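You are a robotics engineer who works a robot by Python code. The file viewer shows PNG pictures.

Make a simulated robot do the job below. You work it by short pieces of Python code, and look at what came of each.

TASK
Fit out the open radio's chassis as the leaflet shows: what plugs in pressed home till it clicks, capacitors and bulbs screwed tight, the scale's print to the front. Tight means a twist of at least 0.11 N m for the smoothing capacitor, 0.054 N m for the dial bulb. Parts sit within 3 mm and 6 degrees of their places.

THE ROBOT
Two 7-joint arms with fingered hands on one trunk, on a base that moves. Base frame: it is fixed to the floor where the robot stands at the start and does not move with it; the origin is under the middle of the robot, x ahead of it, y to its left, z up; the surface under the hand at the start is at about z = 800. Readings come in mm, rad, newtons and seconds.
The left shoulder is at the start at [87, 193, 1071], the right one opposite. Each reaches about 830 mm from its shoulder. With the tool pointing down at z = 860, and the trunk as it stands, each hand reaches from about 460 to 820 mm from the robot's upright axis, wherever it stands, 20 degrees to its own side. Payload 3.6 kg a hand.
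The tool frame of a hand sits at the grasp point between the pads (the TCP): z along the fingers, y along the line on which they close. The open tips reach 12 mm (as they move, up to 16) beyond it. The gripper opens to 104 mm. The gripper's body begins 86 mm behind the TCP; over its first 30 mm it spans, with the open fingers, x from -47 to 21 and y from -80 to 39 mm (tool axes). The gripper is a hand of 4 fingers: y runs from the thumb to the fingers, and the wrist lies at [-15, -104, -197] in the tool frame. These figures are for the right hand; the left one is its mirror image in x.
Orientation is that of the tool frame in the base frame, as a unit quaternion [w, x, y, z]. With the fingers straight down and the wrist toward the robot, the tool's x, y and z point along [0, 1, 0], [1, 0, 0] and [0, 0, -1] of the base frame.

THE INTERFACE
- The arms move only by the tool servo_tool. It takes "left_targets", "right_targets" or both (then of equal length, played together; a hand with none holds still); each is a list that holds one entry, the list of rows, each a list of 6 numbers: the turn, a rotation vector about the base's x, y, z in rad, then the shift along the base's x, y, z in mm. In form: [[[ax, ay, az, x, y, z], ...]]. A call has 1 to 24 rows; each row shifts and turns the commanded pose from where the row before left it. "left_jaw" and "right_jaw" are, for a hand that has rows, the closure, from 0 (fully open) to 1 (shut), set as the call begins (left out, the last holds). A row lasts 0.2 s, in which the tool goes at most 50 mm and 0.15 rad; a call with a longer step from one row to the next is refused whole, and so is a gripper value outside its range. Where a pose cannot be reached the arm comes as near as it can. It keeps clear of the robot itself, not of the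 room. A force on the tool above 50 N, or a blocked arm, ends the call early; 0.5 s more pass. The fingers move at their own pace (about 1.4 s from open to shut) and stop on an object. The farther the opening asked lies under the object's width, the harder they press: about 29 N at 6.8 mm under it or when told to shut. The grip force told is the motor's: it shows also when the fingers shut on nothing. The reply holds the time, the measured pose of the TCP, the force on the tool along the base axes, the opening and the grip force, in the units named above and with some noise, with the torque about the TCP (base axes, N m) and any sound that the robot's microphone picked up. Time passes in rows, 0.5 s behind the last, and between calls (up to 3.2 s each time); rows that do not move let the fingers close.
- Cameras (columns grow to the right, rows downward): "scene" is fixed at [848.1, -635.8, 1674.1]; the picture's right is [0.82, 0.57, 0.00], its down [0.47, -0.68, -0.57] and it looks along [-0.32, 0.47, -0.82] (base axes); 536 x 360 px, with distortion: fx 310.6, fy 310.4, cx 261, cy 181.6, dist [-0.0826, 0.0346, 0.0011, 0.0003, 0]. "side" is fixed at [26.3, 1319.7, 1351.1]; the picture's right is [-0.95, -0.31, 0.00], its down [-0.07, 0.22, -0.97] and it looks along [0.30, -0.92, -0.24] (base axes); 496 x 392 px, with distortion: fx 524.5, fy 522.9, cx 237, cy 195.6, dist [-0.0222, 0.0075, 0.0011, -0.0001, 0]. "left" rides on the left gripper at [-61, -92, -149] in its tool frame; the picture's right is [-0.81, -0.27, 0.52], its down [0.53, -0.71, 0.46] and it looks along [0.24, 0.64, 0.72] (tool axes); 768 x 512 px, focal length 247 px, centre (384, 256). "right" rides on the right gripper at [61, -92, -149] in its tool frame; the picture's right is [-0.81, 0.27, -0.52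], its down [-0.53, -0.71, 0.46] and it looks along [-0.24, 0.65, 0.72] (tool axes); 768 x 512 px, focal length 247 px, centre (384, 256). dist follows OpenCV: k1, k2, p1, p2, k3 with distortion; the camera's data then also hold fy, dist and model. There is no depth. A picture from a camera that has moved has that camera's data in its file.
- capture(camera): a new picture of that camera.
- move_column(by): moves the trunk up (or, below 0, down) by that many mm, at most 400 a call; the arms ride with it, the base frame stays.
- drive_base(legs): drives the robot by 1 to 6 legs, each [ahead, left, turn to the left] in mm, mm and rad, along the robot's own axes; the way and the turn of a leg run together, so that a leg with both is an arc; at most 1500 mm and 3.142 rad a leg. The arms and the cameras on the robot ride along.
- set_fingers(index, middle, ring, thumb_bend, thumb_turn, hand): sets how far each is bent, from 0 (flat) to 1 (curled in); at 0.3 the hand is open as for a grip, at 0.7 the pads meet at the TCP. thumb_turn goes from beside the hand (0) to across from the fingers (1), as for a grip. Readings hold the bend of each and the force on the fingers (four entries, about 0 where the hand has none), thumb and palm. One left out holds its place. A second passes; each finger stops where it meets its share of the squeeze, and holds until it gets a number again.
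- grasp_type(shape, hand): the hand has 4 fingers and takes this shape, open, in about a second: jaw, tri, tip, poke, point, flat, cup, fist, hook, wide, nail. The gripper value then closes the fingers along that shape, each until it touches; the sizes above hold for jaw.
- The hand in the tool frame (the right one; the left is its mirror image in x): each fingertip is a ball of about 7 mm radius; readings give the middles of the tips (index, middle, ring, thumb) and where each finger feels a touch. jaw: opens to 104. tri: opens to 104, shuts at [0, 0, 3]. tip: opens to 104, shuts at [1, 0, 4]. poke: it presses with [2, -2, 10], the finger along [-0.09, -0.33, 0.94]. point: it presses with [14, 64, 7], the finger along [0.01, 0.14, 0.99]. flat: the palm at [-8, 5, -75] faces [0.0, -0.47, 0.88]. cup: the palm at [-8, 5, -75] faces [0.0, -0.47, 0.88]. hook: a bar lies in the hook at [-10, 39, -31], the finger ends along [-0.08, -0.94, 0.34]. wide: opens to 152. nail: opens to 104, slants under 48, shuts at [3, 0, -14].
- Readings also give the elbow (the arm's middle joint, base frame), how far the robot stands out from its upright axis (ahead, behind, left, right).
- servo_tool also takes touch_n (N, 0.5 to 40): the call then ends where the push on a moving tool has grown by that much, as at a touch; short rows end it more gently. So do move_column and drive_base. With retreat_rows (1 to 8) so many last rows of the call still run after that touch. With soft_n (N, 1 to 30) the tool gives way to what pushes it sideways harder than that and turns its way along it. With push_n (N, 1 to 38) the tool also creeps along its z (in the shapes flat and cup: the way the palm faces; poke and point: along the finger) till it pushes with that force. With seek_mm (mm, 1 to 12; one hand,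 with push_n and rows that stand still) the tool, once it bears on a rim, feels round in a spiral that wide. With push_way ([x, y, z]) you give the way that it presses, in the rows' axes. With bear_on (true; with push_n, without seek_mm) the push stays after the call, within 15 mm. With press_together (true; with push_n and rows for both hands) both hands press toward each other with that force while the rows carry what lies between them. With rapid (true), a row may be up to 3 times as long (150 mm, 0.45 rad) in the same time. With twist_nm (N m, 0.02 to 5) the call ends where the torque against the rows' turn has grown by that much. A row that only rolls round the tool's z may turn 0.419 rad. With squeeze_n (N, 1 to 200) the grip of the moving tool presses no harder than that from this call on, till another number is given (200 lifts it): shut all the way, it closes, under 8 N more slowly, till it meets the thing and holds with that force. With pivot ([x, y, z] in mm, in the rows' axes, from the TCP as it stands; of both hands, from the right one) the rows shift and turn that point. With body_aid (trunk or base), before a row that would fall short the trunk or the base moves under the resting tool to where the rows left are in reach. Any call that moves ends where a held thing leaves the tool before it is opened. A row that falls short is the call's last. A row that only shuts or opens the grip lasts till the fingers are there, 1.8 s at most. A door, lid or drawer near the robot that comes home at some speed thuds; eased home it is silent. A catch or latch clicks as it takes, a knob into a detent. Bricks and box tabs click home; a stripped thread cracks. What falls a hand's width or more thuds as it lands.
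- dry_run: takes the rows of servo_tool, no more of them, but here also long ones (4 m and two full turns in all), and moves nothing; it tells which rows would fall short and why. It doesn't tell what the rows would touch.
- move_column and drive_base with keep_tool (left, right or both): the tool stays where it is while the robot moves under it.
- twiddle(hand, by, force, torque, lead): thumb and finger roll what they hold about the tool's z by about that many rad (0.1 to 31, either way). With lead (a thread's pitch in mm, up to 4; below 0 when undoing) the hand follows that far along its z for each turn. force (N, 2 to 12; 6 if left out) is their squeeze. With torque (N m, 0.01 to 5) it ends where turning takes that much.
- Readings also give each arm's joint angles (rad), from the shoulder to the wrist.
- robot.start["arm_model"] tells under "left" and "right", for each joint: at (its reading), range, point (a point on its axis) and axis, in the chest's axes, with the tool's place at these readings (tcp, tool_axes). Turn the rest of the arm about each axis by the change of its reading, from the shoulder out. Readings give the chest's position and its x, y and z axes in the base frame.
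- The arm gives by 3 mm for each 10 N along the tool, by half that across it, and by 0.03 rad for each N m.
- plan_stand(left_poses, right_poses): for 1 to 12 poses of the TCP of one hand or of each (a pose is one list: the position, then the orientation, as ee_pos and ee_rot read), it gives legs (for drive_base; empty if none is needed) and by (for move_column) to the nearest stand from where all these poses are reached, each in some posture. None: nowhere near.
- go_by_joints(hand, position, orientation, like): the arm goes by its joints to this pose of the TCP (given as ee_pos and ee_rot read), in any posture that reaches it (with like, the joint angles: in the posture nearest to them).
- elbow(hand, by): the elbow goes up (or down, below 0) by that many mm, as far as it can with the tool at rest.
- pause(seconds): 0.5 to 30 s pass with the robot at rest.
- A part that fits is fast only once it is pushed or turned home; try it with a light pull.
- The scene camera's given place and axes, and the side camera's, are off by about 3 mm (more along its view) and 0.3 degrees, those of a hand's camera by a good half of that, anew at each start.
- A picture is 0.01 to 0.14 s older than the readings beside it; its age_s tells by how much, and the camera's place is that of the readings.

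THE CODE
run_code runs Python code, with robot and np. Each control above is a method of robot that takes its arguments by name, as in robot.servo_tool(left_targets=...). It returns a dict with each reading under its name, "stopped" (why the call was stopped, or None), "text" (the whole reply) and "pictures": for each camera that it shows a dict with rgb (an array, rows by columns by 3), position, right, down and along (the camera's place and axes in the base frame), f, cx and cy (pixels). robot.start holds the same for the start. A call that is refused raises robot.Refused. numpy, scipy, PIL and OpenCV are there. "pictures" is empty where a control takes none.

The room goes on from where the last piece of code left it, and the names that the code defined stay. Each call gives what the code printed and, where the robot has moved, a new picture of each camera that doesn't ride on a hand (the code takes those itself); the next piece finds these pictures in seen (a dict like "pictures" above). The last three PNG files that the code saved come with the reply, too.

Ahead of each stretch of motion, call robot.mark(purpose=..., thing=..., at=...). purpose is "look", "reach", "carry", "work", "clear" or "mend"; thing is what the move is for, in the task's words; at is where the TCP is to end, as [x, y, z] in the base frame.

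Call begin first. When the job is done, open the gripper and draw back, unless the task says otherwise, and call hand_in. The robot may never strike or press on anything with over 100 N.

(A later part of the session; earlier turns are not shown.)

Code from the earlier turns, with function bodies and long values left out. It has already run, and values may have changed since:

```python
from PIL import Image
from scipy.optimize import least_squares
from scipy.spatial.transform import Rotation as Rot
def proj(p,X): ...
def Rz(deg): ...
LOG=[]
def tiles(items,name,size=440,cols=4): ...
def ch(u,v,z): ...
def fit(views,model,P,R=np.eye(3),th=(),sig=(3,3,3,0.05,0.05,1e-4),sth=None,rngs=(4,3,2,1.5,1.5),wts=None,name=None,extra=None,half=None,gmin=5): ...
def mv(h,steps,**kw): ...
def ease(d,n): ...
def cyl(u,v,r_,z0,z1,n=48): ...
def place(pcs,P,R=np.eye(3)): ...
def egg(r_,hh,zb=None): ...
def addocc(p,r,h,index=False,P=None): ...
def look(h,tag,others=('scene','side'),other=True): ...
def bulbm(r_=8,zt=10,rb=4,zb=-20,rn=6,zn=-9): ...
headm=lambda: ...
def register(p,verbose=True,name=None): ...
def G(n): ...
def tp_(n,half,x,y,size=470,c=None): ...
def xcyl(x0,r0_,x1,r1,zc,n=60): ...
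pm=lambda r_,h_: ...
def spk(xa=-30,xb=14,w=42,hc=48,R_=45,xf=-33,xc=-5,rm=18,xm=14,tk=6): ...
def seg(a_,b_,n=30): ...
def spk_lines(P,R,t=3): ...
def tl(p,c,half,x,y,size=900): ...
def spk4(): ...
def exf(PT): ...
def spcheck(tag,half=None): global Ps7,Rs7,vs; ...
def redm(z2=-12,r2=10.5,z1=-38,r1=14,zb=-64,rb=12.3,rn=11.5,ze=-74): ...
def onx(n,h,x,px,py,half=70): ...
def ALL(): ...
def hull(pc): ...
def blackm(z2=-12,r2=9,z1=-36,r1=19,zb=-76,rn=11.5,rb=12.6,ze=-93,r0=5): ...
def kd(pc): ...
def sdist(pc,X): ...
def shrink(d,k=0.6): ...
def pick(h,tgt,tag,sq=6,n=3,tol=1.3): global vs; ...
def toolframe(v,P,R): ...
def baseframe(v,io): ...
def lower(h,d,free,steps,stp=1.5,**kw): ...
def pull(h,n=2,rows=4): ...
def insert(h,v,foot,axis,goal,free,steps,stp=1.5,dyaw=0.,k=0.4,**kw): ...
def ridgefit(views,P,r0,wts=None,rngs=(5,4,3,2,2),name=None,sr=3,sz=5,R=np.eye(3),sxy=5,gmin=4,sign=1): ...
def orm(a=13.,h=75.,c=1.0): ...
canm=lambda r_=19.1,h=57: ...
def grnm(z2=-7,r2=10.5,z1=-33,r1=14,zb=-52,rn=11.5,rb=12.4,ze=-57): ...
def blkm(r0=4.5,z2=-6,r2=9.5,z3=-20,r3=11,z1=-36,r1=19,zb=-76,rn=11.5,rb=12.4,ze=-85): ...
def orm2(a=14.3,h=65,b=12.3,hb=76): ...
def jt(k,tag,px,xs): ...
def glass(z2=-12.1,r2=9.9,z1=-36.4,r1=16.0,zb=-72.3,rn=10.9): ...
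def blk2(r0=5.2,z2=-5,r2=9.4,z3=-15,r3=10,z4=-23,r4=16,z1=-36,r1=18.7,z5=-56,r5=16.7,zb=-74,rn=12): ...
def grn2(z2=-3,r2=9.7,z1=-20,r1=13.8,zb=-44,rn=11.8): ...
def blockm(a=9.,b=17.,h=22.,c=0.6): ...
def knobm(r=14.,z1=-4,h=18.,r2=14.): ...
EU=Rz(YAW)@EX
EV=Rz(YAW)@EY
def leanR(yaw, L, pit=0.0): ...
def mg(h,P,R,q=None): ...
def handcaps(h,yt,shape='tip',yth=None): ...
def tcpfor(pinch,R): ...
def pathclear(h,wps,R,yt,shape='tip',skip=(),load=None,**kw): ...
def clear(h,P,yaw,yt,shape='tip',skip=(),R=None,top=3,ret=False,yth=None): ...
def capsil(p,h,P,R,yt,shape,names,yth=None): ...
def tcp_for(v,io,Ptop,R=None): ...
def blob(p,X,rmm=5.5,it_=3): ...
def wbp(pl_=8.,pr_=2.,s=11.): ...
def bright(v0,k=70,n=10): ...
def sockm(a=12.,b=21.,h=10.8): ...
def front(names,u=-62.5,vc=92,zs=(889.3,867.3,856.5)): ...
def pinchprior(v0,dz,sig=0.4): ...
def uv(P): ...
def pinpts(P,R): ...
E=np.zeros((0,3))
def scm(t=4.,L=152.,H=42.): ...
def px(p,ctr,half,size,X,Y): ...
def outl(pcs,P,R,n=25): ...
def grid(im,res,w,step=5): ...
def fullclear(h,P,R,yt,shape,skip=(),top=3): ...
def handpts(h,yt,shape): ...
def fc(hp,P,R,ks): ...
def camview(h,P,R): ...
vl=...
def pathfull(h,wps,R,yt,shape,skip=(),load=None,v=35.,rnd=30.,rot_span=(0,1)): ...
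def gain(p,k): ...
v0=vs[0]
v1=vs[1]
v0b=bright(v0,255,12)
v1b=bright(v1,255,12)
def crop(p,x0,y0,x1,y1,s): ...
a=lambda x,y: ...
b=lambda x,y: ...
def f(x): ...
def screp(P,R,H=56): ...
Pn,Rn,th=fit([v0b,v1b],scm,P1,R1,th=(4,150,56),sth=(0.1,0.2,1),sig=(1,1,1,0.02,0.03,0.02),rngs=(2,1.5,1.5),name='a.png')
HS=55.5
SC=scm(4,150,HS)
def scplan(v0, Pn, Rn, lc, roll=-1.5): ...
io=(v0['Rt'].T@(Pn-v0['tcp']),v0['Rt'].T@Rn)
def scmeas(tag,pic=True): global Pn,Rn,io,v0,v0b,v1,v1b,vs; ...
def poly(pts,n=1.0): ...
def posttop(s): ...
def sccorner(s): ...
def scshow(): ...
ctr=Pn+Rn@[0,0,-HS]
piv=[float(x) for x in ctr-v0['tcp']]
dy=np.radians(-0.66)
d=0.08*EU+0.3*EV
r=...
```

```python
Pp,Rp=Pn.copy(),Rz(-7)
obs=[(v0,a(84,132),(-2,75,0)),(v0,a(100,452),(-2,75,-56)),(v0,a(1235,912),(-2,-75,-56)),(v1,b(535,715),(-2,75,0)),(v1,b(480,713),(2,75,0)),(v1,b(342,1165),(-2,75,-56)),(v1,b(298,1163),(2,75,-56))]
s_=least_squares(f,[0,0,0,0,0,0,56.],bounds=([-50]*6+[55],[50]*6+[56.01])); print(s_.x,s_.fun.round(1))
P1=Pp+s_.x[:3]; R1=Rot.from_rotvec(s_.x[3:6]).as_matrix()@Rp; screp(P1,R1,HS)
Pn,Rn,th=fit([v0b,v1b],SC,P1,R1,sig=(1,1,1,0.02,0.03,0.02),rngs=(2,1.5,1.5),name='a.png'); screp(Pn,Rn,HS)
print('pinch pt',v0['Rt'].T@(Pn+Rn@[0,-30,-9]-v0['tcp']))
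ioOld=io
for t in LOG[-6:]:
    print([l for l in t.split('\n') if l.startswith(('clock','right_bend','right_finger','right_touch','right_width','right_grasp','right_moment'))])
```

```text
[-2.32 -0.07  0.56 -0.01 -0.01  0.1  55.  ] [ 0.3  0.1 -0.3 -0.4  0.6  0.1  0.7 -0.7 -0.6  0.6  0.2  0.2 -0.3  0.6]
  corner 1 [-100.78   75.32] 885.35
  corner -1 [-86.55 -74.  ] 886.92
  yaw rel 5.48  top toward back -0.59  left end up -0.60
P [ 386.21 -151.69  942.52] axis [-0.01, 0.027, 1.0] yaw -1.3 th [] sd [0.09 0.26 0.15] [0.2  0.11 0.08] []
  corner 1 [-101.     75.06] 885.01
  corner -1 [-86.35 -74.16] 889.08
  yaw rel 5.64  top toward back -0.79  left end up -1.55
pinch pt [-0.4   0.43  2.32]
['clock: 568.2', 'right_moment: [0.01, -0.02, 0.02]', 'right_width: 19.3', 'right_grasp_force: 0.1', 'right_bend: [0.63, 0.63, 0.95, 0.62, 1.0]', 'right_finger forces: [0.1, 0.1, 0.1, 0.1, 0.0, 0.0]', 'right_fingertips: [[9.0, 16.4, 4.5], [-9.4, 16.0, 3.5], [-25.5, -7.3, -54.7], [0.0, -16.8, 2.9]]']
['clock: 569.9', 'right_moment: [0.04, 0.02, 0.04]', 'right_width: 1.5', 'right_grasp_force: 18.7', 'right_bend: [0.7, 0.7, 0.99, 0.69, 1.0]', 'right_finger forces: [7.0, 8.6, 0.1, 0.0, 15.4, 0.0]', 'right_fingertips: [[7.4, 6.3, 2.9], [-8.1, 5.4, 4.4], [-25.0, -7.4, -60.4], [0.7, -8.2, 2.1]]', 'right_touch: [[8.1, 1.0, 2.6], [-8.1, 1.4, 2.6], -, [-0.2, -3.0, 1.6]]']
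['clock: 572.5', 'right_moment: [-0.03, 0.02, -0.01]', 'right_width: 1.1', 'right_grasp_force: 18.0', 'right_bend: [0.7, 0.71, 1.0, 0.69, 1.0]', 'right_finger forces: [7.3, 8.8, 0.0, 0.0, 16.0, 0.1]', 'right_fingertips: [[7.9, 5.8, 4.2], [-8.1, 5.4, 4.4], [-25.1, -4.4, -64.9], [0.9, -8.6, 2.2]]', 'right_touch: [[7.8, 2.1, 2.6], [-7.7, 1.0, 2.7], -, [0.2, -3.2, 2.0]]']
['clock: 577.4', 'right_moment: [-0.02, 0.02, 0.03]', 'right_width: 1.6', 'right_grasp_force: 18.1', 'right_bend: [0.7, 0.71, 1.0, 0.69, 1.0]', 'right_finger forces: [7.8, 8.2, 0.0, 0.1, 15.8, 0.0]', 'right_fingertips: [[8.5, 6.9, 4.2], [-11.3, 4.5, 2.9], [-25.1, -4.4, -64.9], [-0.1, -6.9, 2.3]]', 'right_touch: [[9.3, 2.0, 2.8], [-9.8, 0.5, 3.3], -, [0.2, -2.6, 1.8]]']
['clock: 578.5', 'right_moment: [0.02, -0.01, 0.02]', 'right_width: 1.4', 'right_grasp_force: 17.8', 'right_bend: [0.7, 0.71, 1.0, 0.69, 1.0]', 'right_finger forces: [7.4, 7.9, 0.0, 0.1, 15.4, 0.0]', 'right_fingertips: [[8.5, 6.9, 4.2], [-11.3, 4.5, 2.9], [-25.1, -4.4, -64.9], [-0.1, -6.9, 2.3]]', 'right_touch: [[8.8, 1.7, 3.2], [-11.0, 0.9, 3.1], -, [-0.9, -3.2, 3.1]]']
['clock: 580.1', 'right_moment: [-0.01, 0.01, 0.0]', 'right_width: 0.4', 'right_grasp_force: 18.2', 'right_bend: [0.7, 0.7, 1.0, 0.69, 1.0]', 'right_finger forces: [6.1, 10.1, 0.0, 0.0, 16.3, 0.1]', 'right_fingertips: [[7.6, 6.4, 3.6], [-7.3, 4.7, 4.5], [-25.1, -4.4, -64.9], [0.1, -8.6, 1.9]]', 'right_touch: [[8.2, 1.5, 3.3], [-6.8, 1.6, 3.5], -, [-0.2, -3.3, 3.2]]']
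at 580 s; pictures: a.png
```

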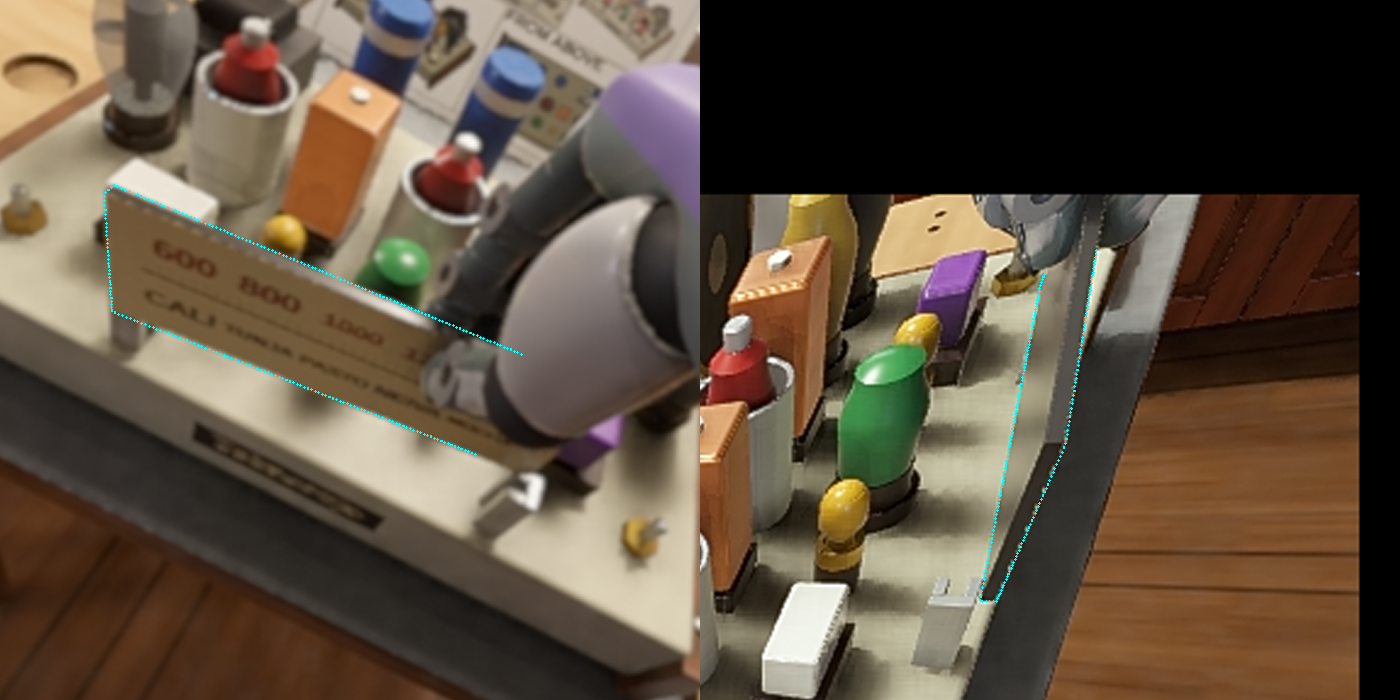

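```python
io=(v0['Rt'].T@(Pn-v0['tcp']),v0['Rt'].T@Rn)
rv,dp,piv=scplan(v0,Pn,Rn,(-92,73.5,889.7),roll=-1.8); print(np.degrees(rv),dp)
robot.mark(purpose='mend',thing='scale',at=[384.,-183.,940.])
h_=np.array([dp[0],dp[1],0])
r=mv('right',[(0,0,2.5),np.r_[rv*0.05,h_*0.05+[0,0,dp[2]-2.5]],np.r_[rv*0.25,h_*0.25],np.r_[rv*0.35,h_*0.35],np.r_[rv*0.25,h_*0.25],np.r_[rv*0.1,h_*0.1]],pivot=[float(x) for x in piv],touch_n=3)
scmeas('s7a'); print(r['right_fingertips'],r['right_touch'])
import shutil; shutil.copy('a.png','b.png'); scshow()
```

```text
[-0.2   0.65 -5.66] [ 8.75 -2.64  4.69]
right pos [385.3, -185.7, 941.4] yaw -8.6 z [0.137, 0.172, -0.975] F [0.0, 0.5, -0.3] M [0.02, -0.01, 0.03] w 0.9 g 18.3 ff [7.4, 8.1, 0.0, 0.0, 15.7, 0.0]
t 581.8 stopped: None | right joints allow a turn about the tool's z of: [4.887, -1.222]
reg right TCP true [ 382.99 -184.83  941.91] d [-2.31  0.87  0.51] toolz [0.138, 0.172, -0.975] yaw -8.8
prior
  corner 1 [-92.73  72.16] 889.93
  corner -1 [-92.73 -77.77] 894.52
  yaw rel 0.04  top toward back -0.23  left end up -1.75
P [ 384.27 -158.13  951.71] axis [-0.021, 0.028, 0.999] yaw -9.5 th [] sd [0.15 0.31 0.23] [0.29 0.15 0.11] []
  corner 1 [-90.92  68.79] 894.47
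  corner -1 [-97.54 -81.03] 898.02
  yaw rel -2.50  top toward back -1.39  left end up -1.36
[[8.6, 5.4, 3.6], [-11.0, 4.2, 4.1], [-25.1, -4.4, -64.9], [-1.2, -7.4, 1.6]] [[8.7, 1.9, 3.2], [-11.2, 1.9, 2.5], None, [-0.3, -3.1, 3.4]]
at 582 s; pictures: scene, side, b.png, a.png
```

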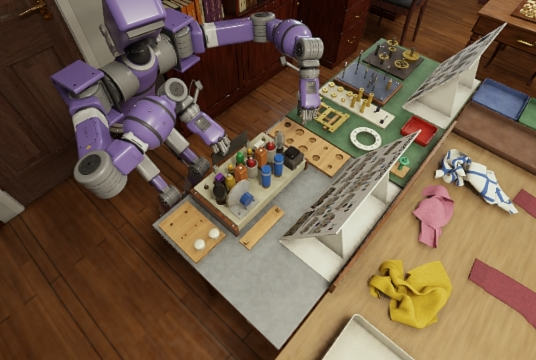

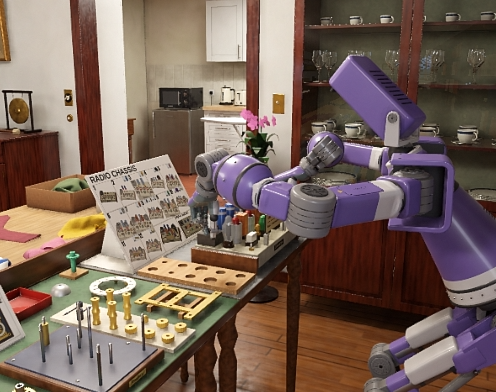

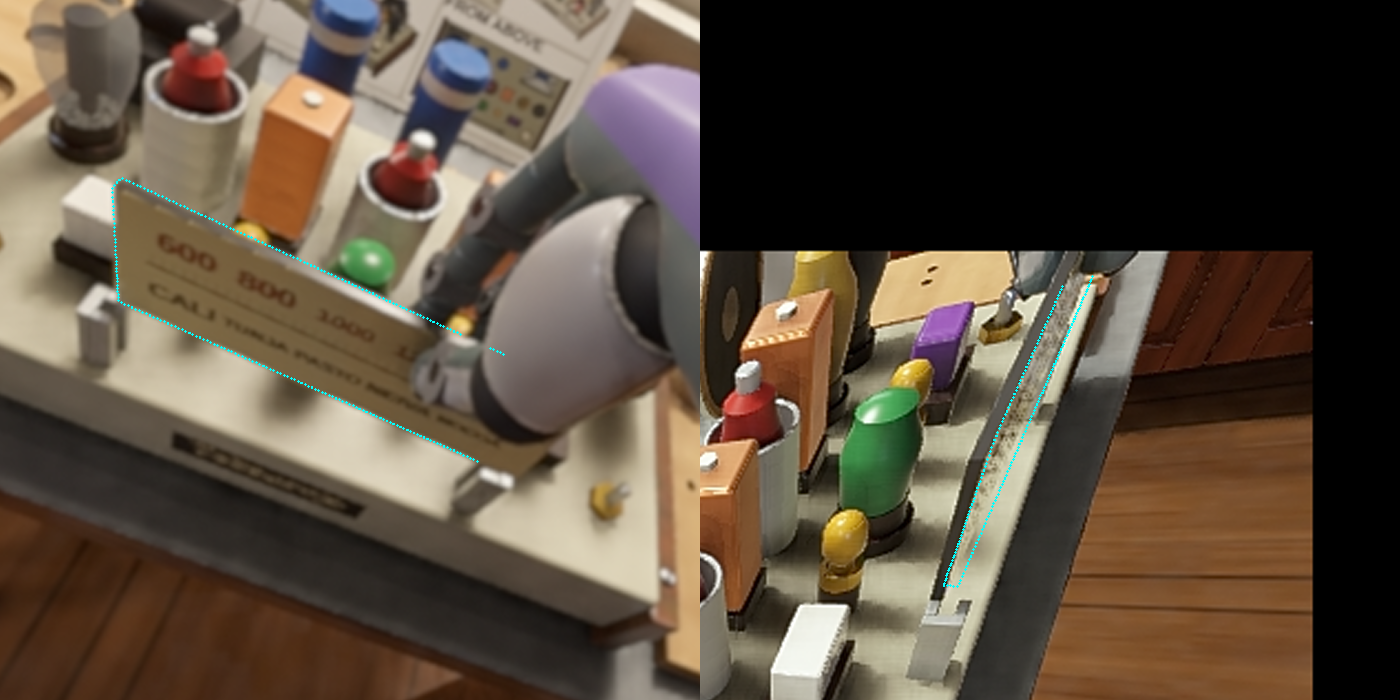

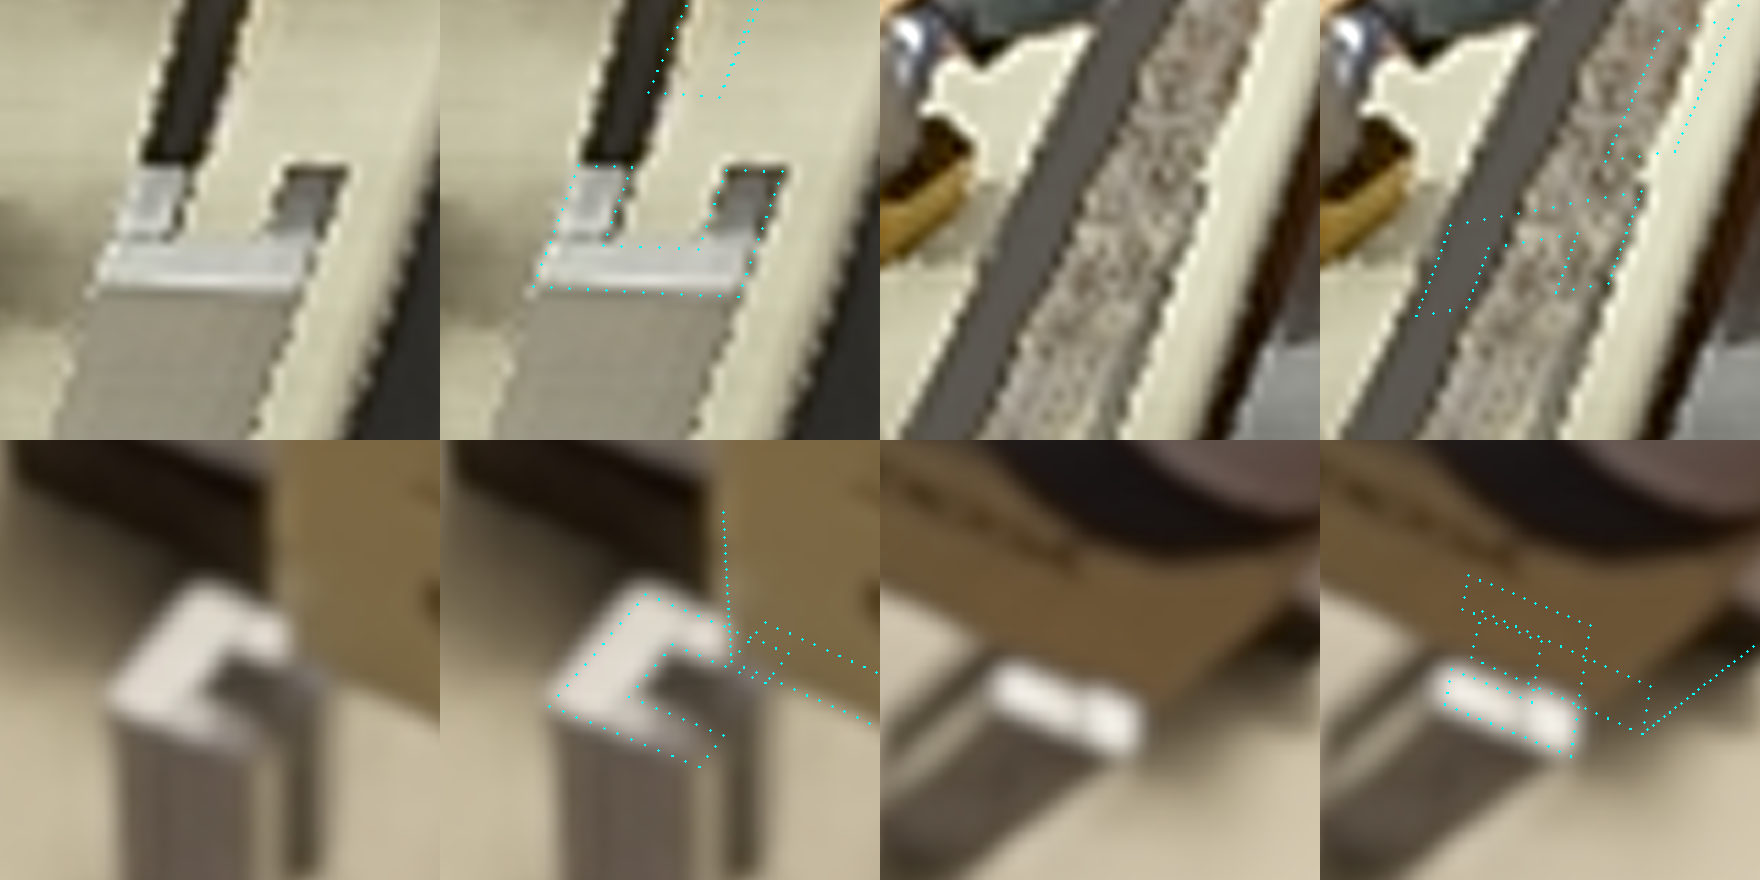

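```python
ims=[]
for i in range(8):
    r=robot.pause(seconds=0.5); last=r
    p=robot.capture(camera='left')['pictures']['left']
    ims.append(crop(p,585,0,685,185,2.2*1.0))
    print(r['clock'],r['right_fingertips'],r['right_finger forces'],r['right_width'],r['right_grasp_force'],r['right_bend'])
Image.fromarray(np.hstack(ims)).save('a.png')
```

```text
582.3 [[8.6, 5.4, 3.6], [-11.0, 4.2, 4.1], [-25.1, -4.4, -64.9], [-1.2, -7.4, 1.6]] [7.3, 8.1, 0.0, 0.0, 15.7, 0.1] 0.9 18.2 [0.7, 0.71, 1.0, 0.69, 1.0]
582.8 [[8.6, 5.4, 3.6], [-11.0, 4.2, 4.1], [-25.1, -4.4, -64.9], [-1.2, -7.4, 1.6]] [7.4, 8.2, 0.0, 0.0, 15.7, 0.0] 0.9 18.1 [0.7, 0.71, 1.0, 0.69, 1.0]
583.3 [[7.8, 5.7, 3.5], [-11.0, 4.2, 4.1], [-25.1, -4.4, -64.9], [-1.2, -7.4, 1.6]] [8.0, 7.9, 0.1, 0.0, 15.9, 0.1] 1.2 17.6 [0.7, 0.71, 1.0, 0.69, 1.0]
583.9 [[7.8, 5.7, 3.5], [-11.0, 4.2, 4.1], [-25.1, -4.4, -64.9], [-1.2, -7.4, 1.6]] [8.0, 7.9, 0.0, 0.0, 16.0, 0.1] 1.2 18.7 [0.7, 0.71, 1.0, 0.69, 1.0]
584.4 [[7.8, 5.7, 3.5], [-11.0, 4.2, 4.1], [-25.1, -4.4, -64.9], [-1.2, -7.4, 1.6]] [8.0, 7.9, 0.0, 0.0, 16.0, 0.1] 1.2 18.1 [0.7, 0.71, 1.0, 0.69, 1.0]
584.9 [[7.8, 5.7, 3.5], [-11.0, 4.2, 4.1], [-25.1, -4.4, -64.9], [-1.2, -7.4, 1.6]] [8.0, 7.9, 0.1, 0.0, 16.0, 0.0] 1.2 18.2 [0.7, 0.71, 1.0, 0.69, 1.0]
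585.4 [[7.8, 5.7, 3.5], [-11.0, 4.2, 4.1], [-25.1, -4.4, -64.9], [-1.2, -7.4, 1.6]] [8.0, 7.8, 0.0, 0.0, 16.0, 0.1] 1.2 18.0 [0.7, 0.71, 1.0, 0.69, 1.0]
585.9 [[7.8, 5.7, 3.5], [-11.0, 4.2, 4.1], [-25.1, -4.4, -64.9], [-1.2, -7.4, 1.6]] [8.1, 7.8, 0.0, 0.1, 16.0, 0.1] 1.2 17.6 [0.7, 0.71, 1.0, 0.69, 1.0]
at 586 s; pictures: scene, side, a.png
```

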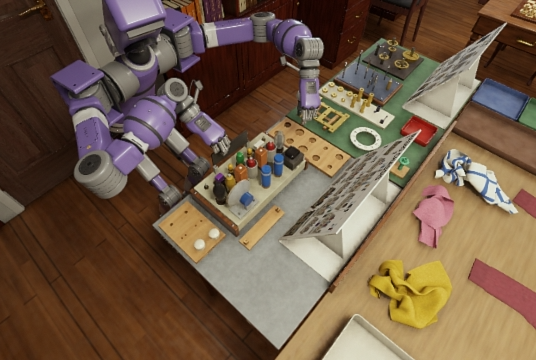

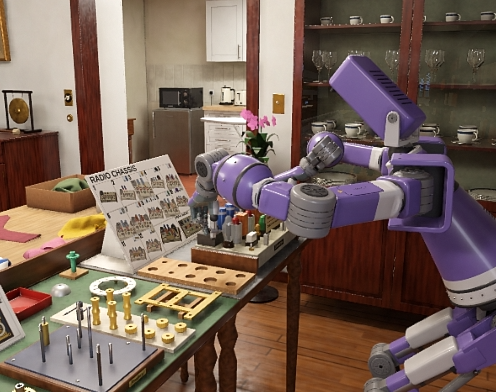

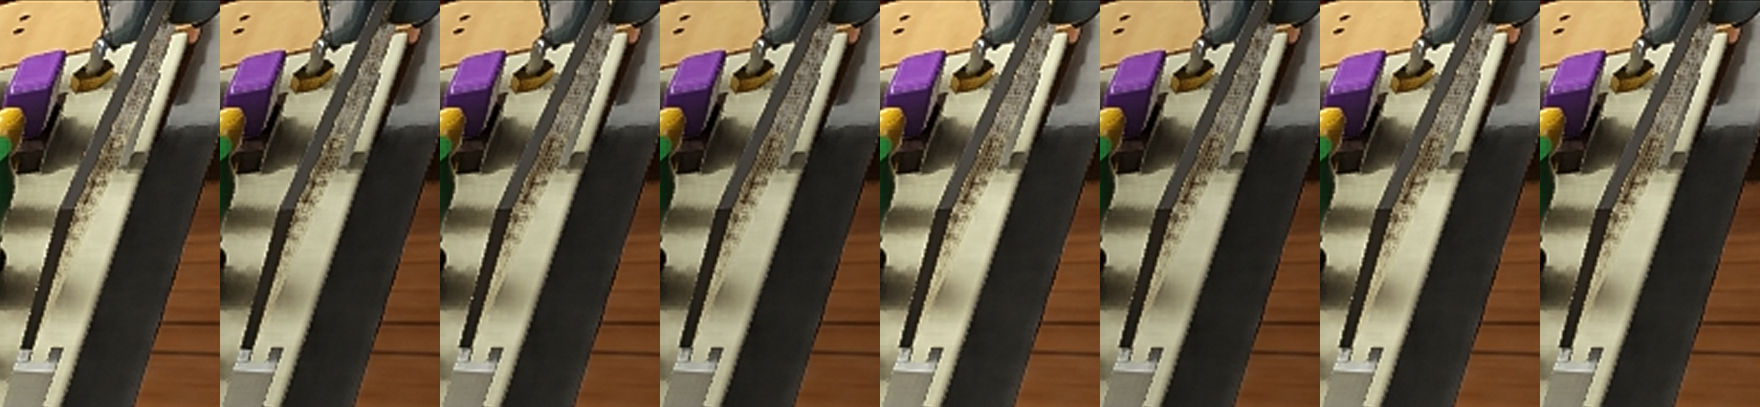

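```python
vs=look('right','s8a',others=()); v0,v1=vs[:2]; v0b=bright(v0,255,10); v1b=bright(v1,255,10)
Image.fromarray(crop(v0b,230,220,450,390,7)).save('a.png')
Image.fromarray(crop(v1b,570,0,700,190,7)).save('b.png')
```

```text
reg right TCP true [ 383.21 -184.53  941.71] d [-2.39  0.77  0.51] toolz [0.138, 0.172, -0.975] yaw -8.8
at 586 s; pictures: a.png, b.png
```

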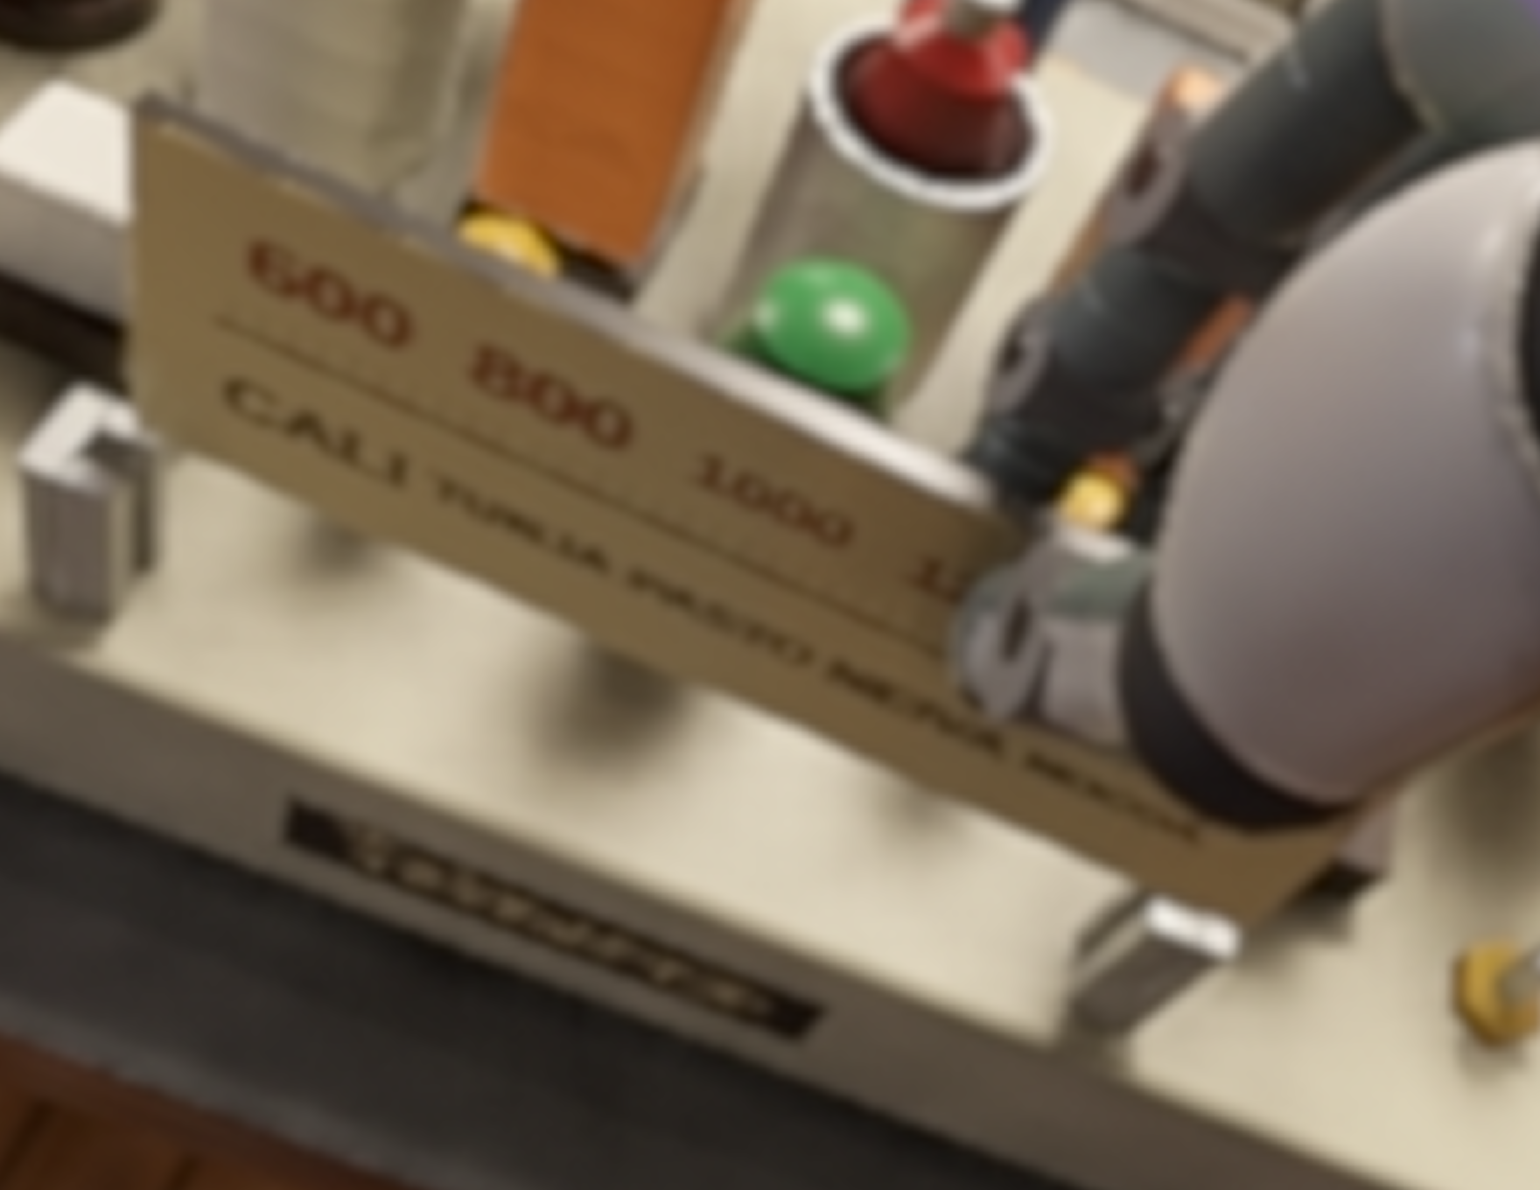

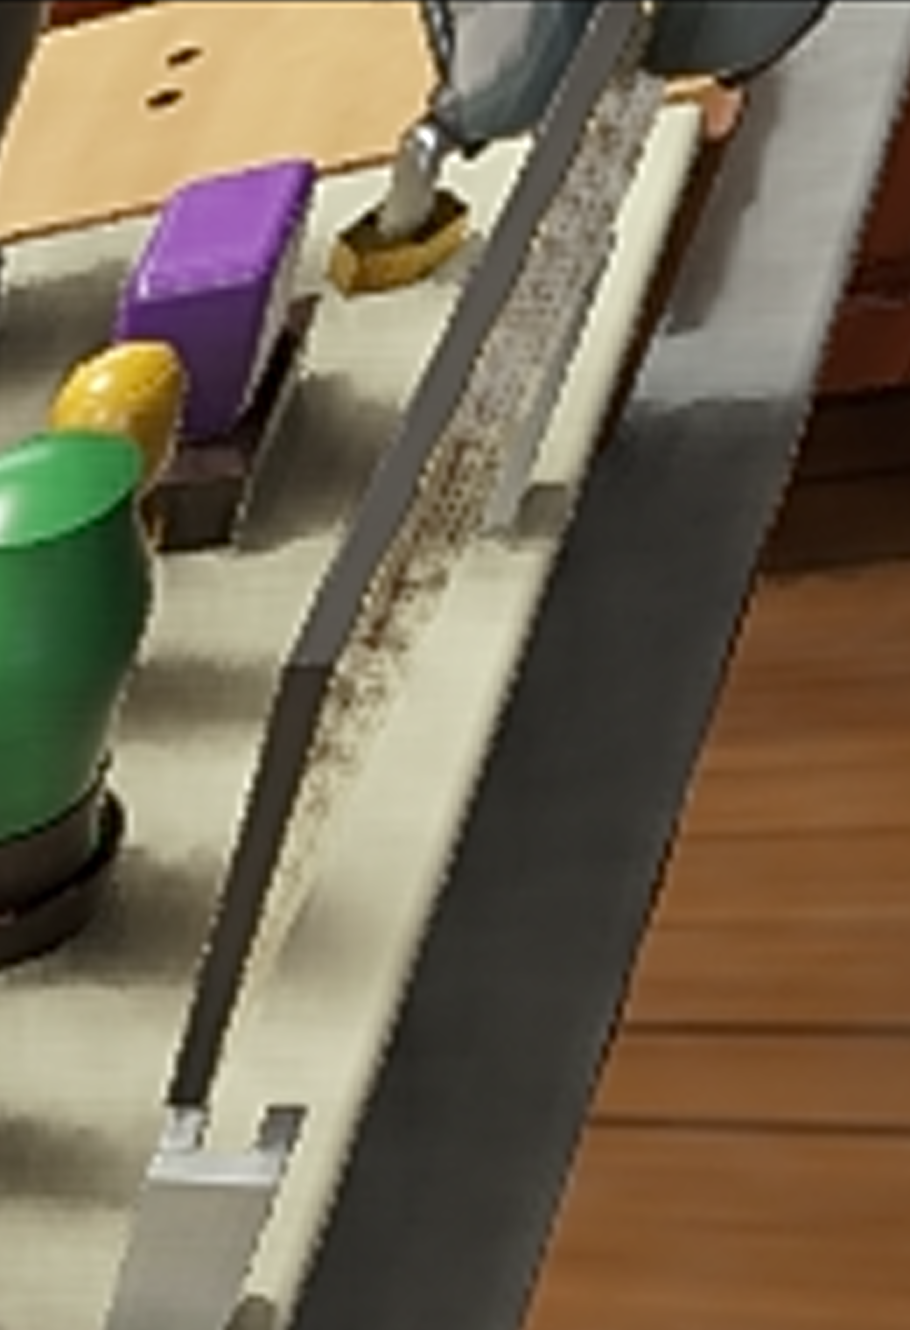

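```python
Pp,Rp=Pn.copy(),Rz(-7)
obs=[(v0,a(132,112),(-2,75,0)),(v0,a(143,425),(-2,75,-56)),(v0,a(1245,930),(-2,-75,-56)),(v1,b(333,665),(-2,75,0)),(v1,b(285,665),(2,75,0)),(v1,b(208,1107),(-2,75,-56)),(v1,b(166,1105),(2,75,-56)),(v1,b(660,85),(-2,-75,-56))]
s_=least_squares(f,[0,0,0,0,0,0,55.5],bounds=([-50]*6+[55],[50]*6+[56.01])); print(s_.x,s_.fun.round(1))
P1=Pp+s_.x[:3]; R1=Rot.from_rotvec(s_.x[3:6]).as_matrix()@Rp; screp(P1,R1,HS)
Pn,Rn,th=fit([v0b,v1b],SC,P1,R1,sig=(0.5,0.5,0.5,0.01,0.02,0.01),rngs=(1.5,1.5),name='b.png'); screp(Pn,Rn,HS)
print('pinch pt',v0['Rt'].T@(Pn+Rn@[0,-30,-9]-v0['tcp']))
scshow()
```

```text
[ 4.26  3.34 -1.46 -0.07  0.01 -0.06 55.  ] [-2.1 -1.6  0.4  0.5  4.8 -0.4  0.5  0.4 -0.8  0.8  0.1 -1.3 -0.1 -1.5  1.6  3.9]
  corner 1 [-87.17  69.86] 889.62
  corner -1 [-96.97 -79.45] 900.15
  yaw rel -3.72  top toward back 0.33  left end up -4.02
P [ 388.11 -155.58  948.71] axis [0.012, 0.055, 0.998] yaw -10.8 th [] sd [0.15 0.24 0.22] [0.27 0.14 0.11] []
  corner 1 [-87.31  69.85] 889.07
  corner -1 [-97.36 -79.57] 897.53
  yaw rel -3.81  top toward back 0.27  left end up -3.23
pinch pt [-1.1  -0.69  0.01]
at 586 s; pictures: b.png, a.png
```

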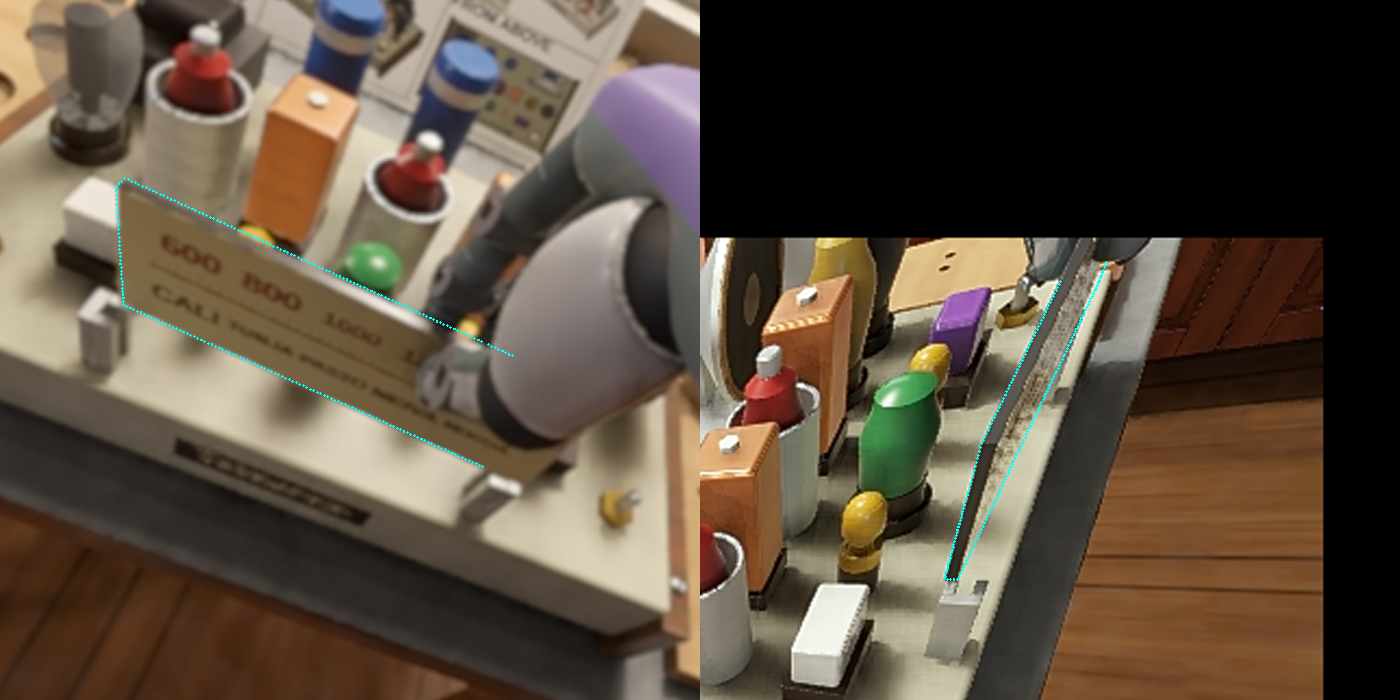

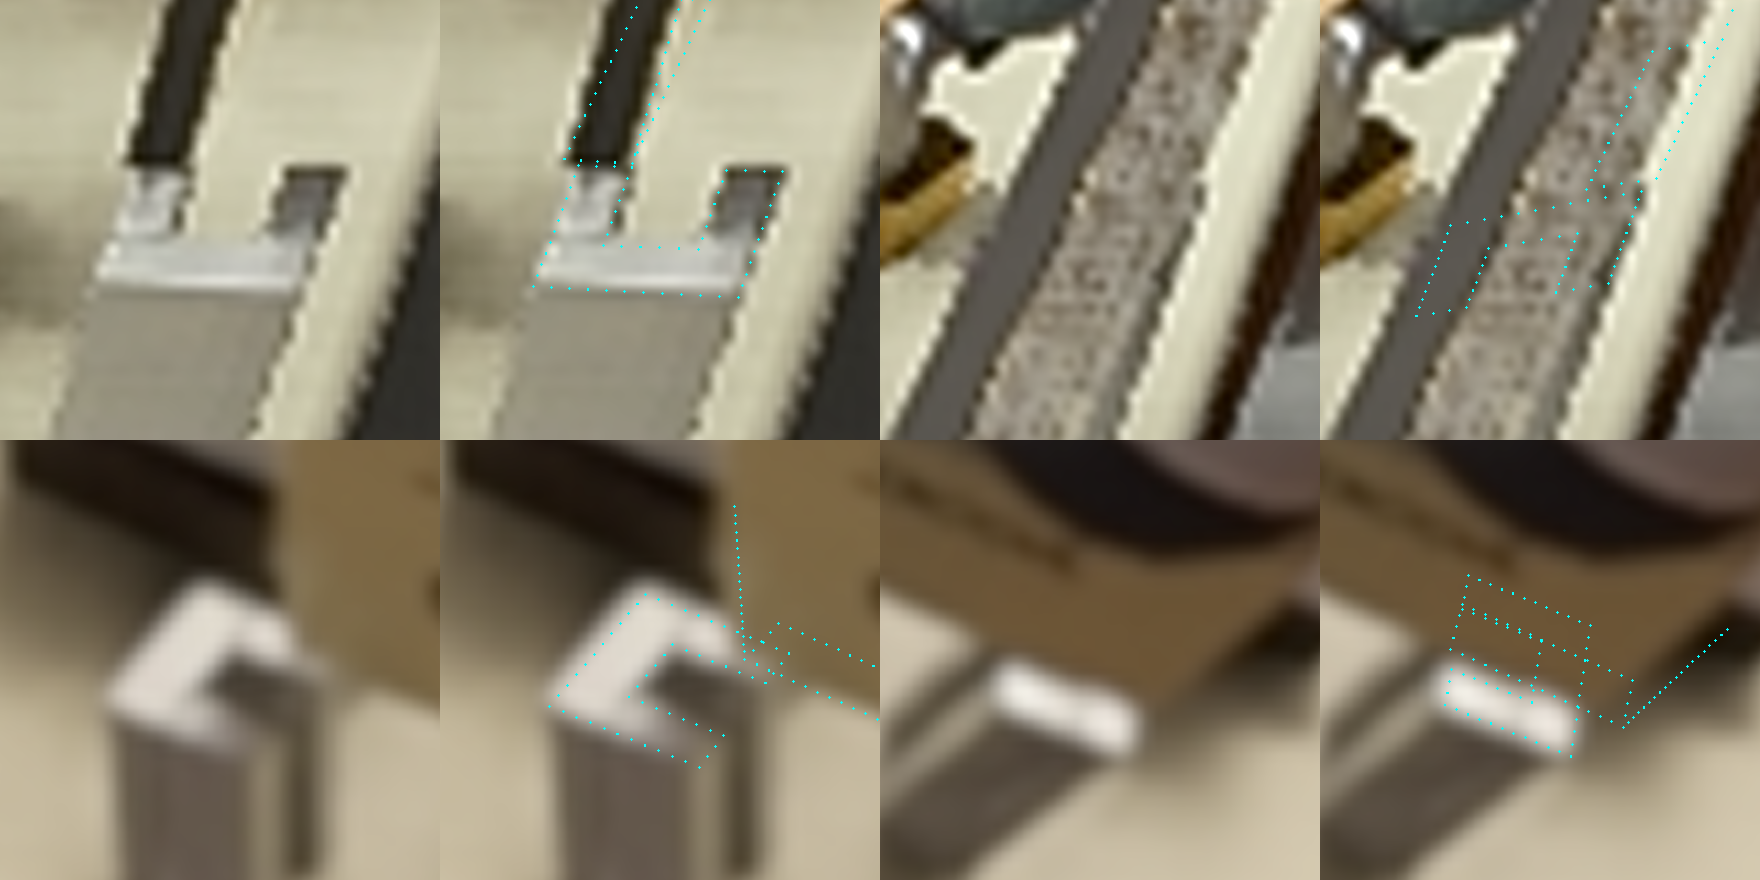

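```python
def pickfit(obs,Pp,Rp,pin=(-0.6,0.4,2.5),ps=(1.,0.7,1.)):
    def f(x):
        R=Rot.from_rotvec(x[3:6]).as_matrix()@Rp; P=Pp+x[:3]
        return np.concatenate([proj(p,P+R@(np.array(c)*[1,1,HS/56]))[0]-q for p,q,c in obs]+[(v0['Rt'].T@(P+R@[0,-30,-9]-v0['tcp'])-pin)/np.array(ps)*0.6])
    s_=least_squares(f,np.zeros(6)); print(s_.fun.round(1))
    P=Pp+s_.x[:3]; R=Rot.from_rotvec(s_.x[3:6]).as_matrix()@Rp; screp(P,R,HS); return P,R
print('both'); P1,R1=pickfit(obs[:7],Pn,Rn)
print('right only'); P2,R2=pickfit(obs[:3],Pn,Rn)
print('left only'); P3,R3=pickfit(obs[3:7],Pn,Rn)
print(v1['tcp'],vl['tcp'],v1['position'],vl['position'])
X=outl(SC,P1,R1)
tiles([(v0b,P1+[0,0,-28],100,X),(v1b,P1+[0,20,-28],90,X)],'a.png',900,2)
```

```text
both
[-0.2 -0.5 -0.7  0.8  0.9  0.4  0.8 -0.5 -0.6  0.  -0.4  0.5 -0.6  0.4 -0.9  0.3  0.1]
  corner 1 [-87.22  70.8 ] 889.13
  corner -1 [-95.17 -78.92] 893.66
  yaw rel -3.01  top toward back 0.45  left end up -1.73
right only
[-0.4 -0.3  0.1  0.   0.3  0.2 -0.6  0.1  0.6]
  corner 1 [-85.56  71.07] 887.92
  corner -1 [-94.95 -78.55] 893.21
  yaw rel -3.56  top toward back -0.46  left end up -2.02
left only
[ 0.7 -0.3 -0.7  0.2  0.1  0.3 -0.1  0.2 -0.5 -0.  -0.5]
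  corner 1 [-87.47  70.86] 889.39
  corner -1 [-95.98 -78.79] 895.12
  yaw rel -3.22  top toward back 0.71  left end up -2.19
[510.47  84.29 928.48] [510.67  84.34 928.15] [ 416.33  105.89 1086.46] [ 417.01  106.11 1086.41]
at 586 s; pictures: a.png
```

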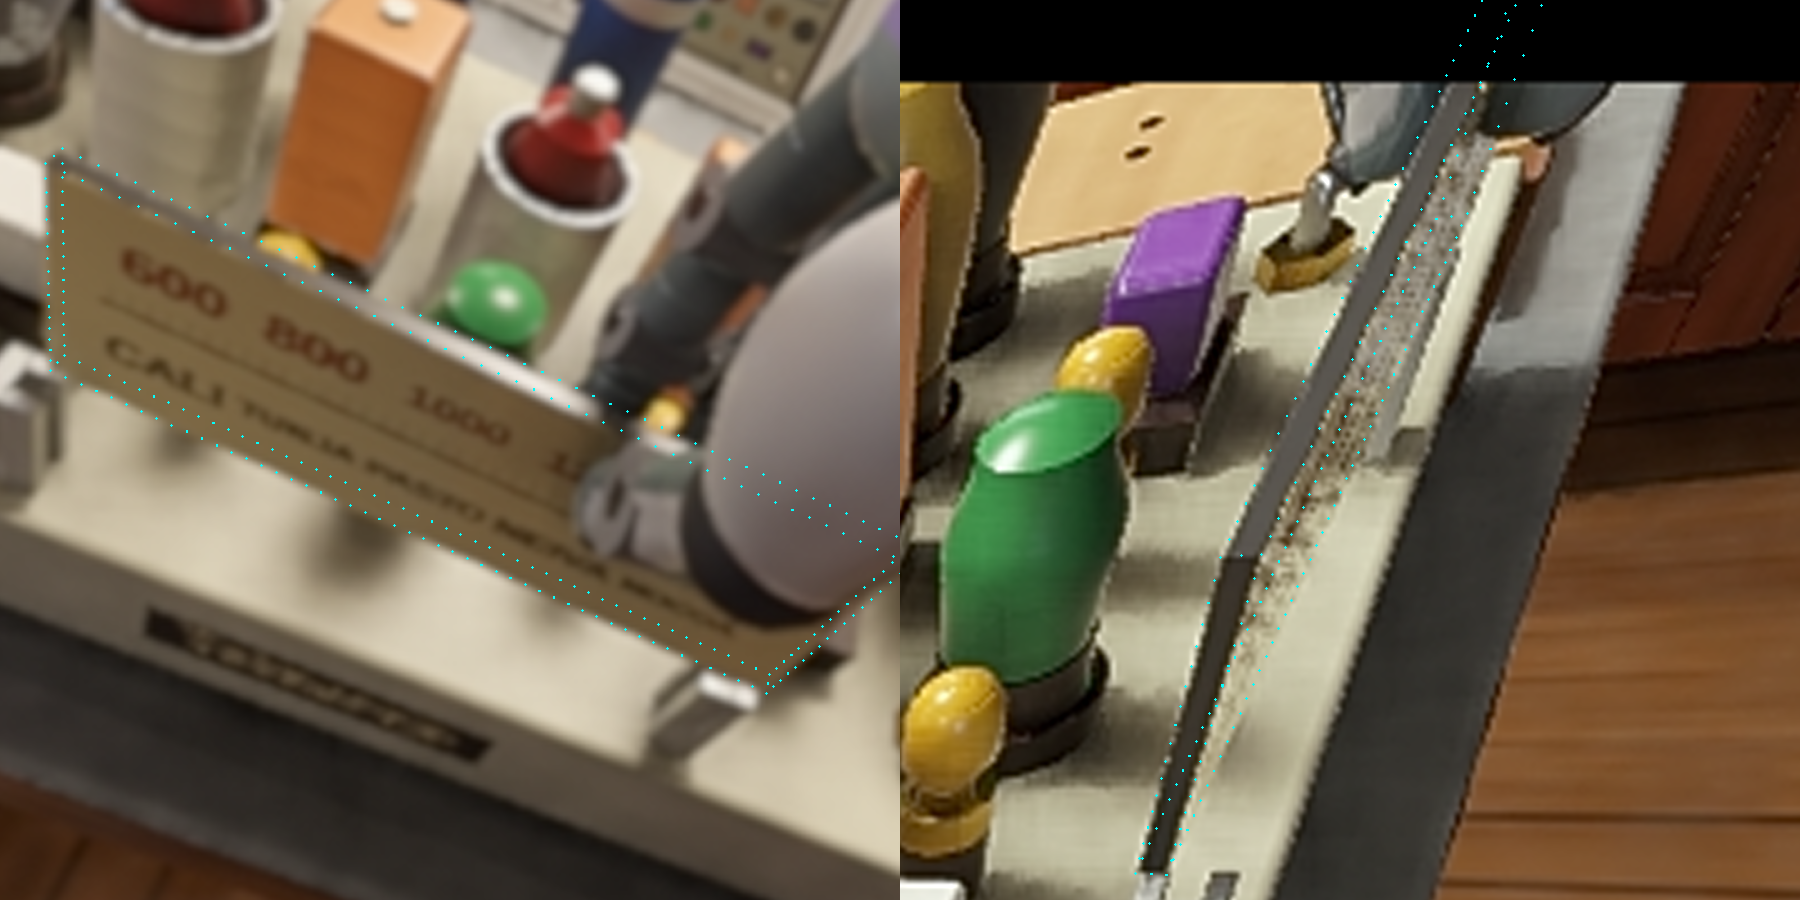

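```python
Pn,Rn=P1,R1; io=(v0['Rt'].T@(Pn-v0['tcp']),v0['Rt'].T@Rn)
robot.mark(purpose='work',thing='scale',at=[384.,-182.,906.])
dg=np.radians(1.)
d1=1.7*EV+0.3*EU; d2=1.1*EV+0.3*EU
rows=[(0,0,0.45*dg,d1[0],d1[1],-1.2),(0,0,0.45*dg,d2[0],d2[1],-1.4)]+[(0,0,0.5*dg,0,0,-0.4)]*5
r=mv('right',rows,touch_n=3)
print(r['right_fingertips'])
def scpics(tag):
    global vs,v0,v1,v0b,v1b
    vs=look('right',tag,others=()); v0,v1=vs[:2]; v0b=bright(v0,255,10); v1b=bright(v1,255,10)
    Image.fromarray(crop(v0b,230,220,450,390,7)).save('a.png')
    Image.fromarray(crop(v1b,570,0,700,190,7)).save('b.png')
scpics('s9a')
```

```text
right pos [385.5, -180.0, 937.6] yaw -5.0 z [0.127, 0.179, -0.976] F [0.6, 0.4, -0.3] M [-0.02, 0.01, -0.03] w 1.4 g 17.7 ff [8.4, 8.8, 0.1, 0.1, 17.3, 0.0]
t 587.6 stopped: None | right joints allow a turn about the tool's z of: [4.887, -1.222]
[[8.8, 5.4, 3.1], [-9.8, 5.5, 3.9], [-25.1, -4.4, -64.9], [-1.2, -7.4, 1.6]]
reg right TCP true [ 384.36 -179.82  937.73] d [-1.14  0.18  0.13] toolz [0.127, 0.177, -0.976] yaw -5.2
at 588 s; pictures: scene, side, a.png, b.png
```

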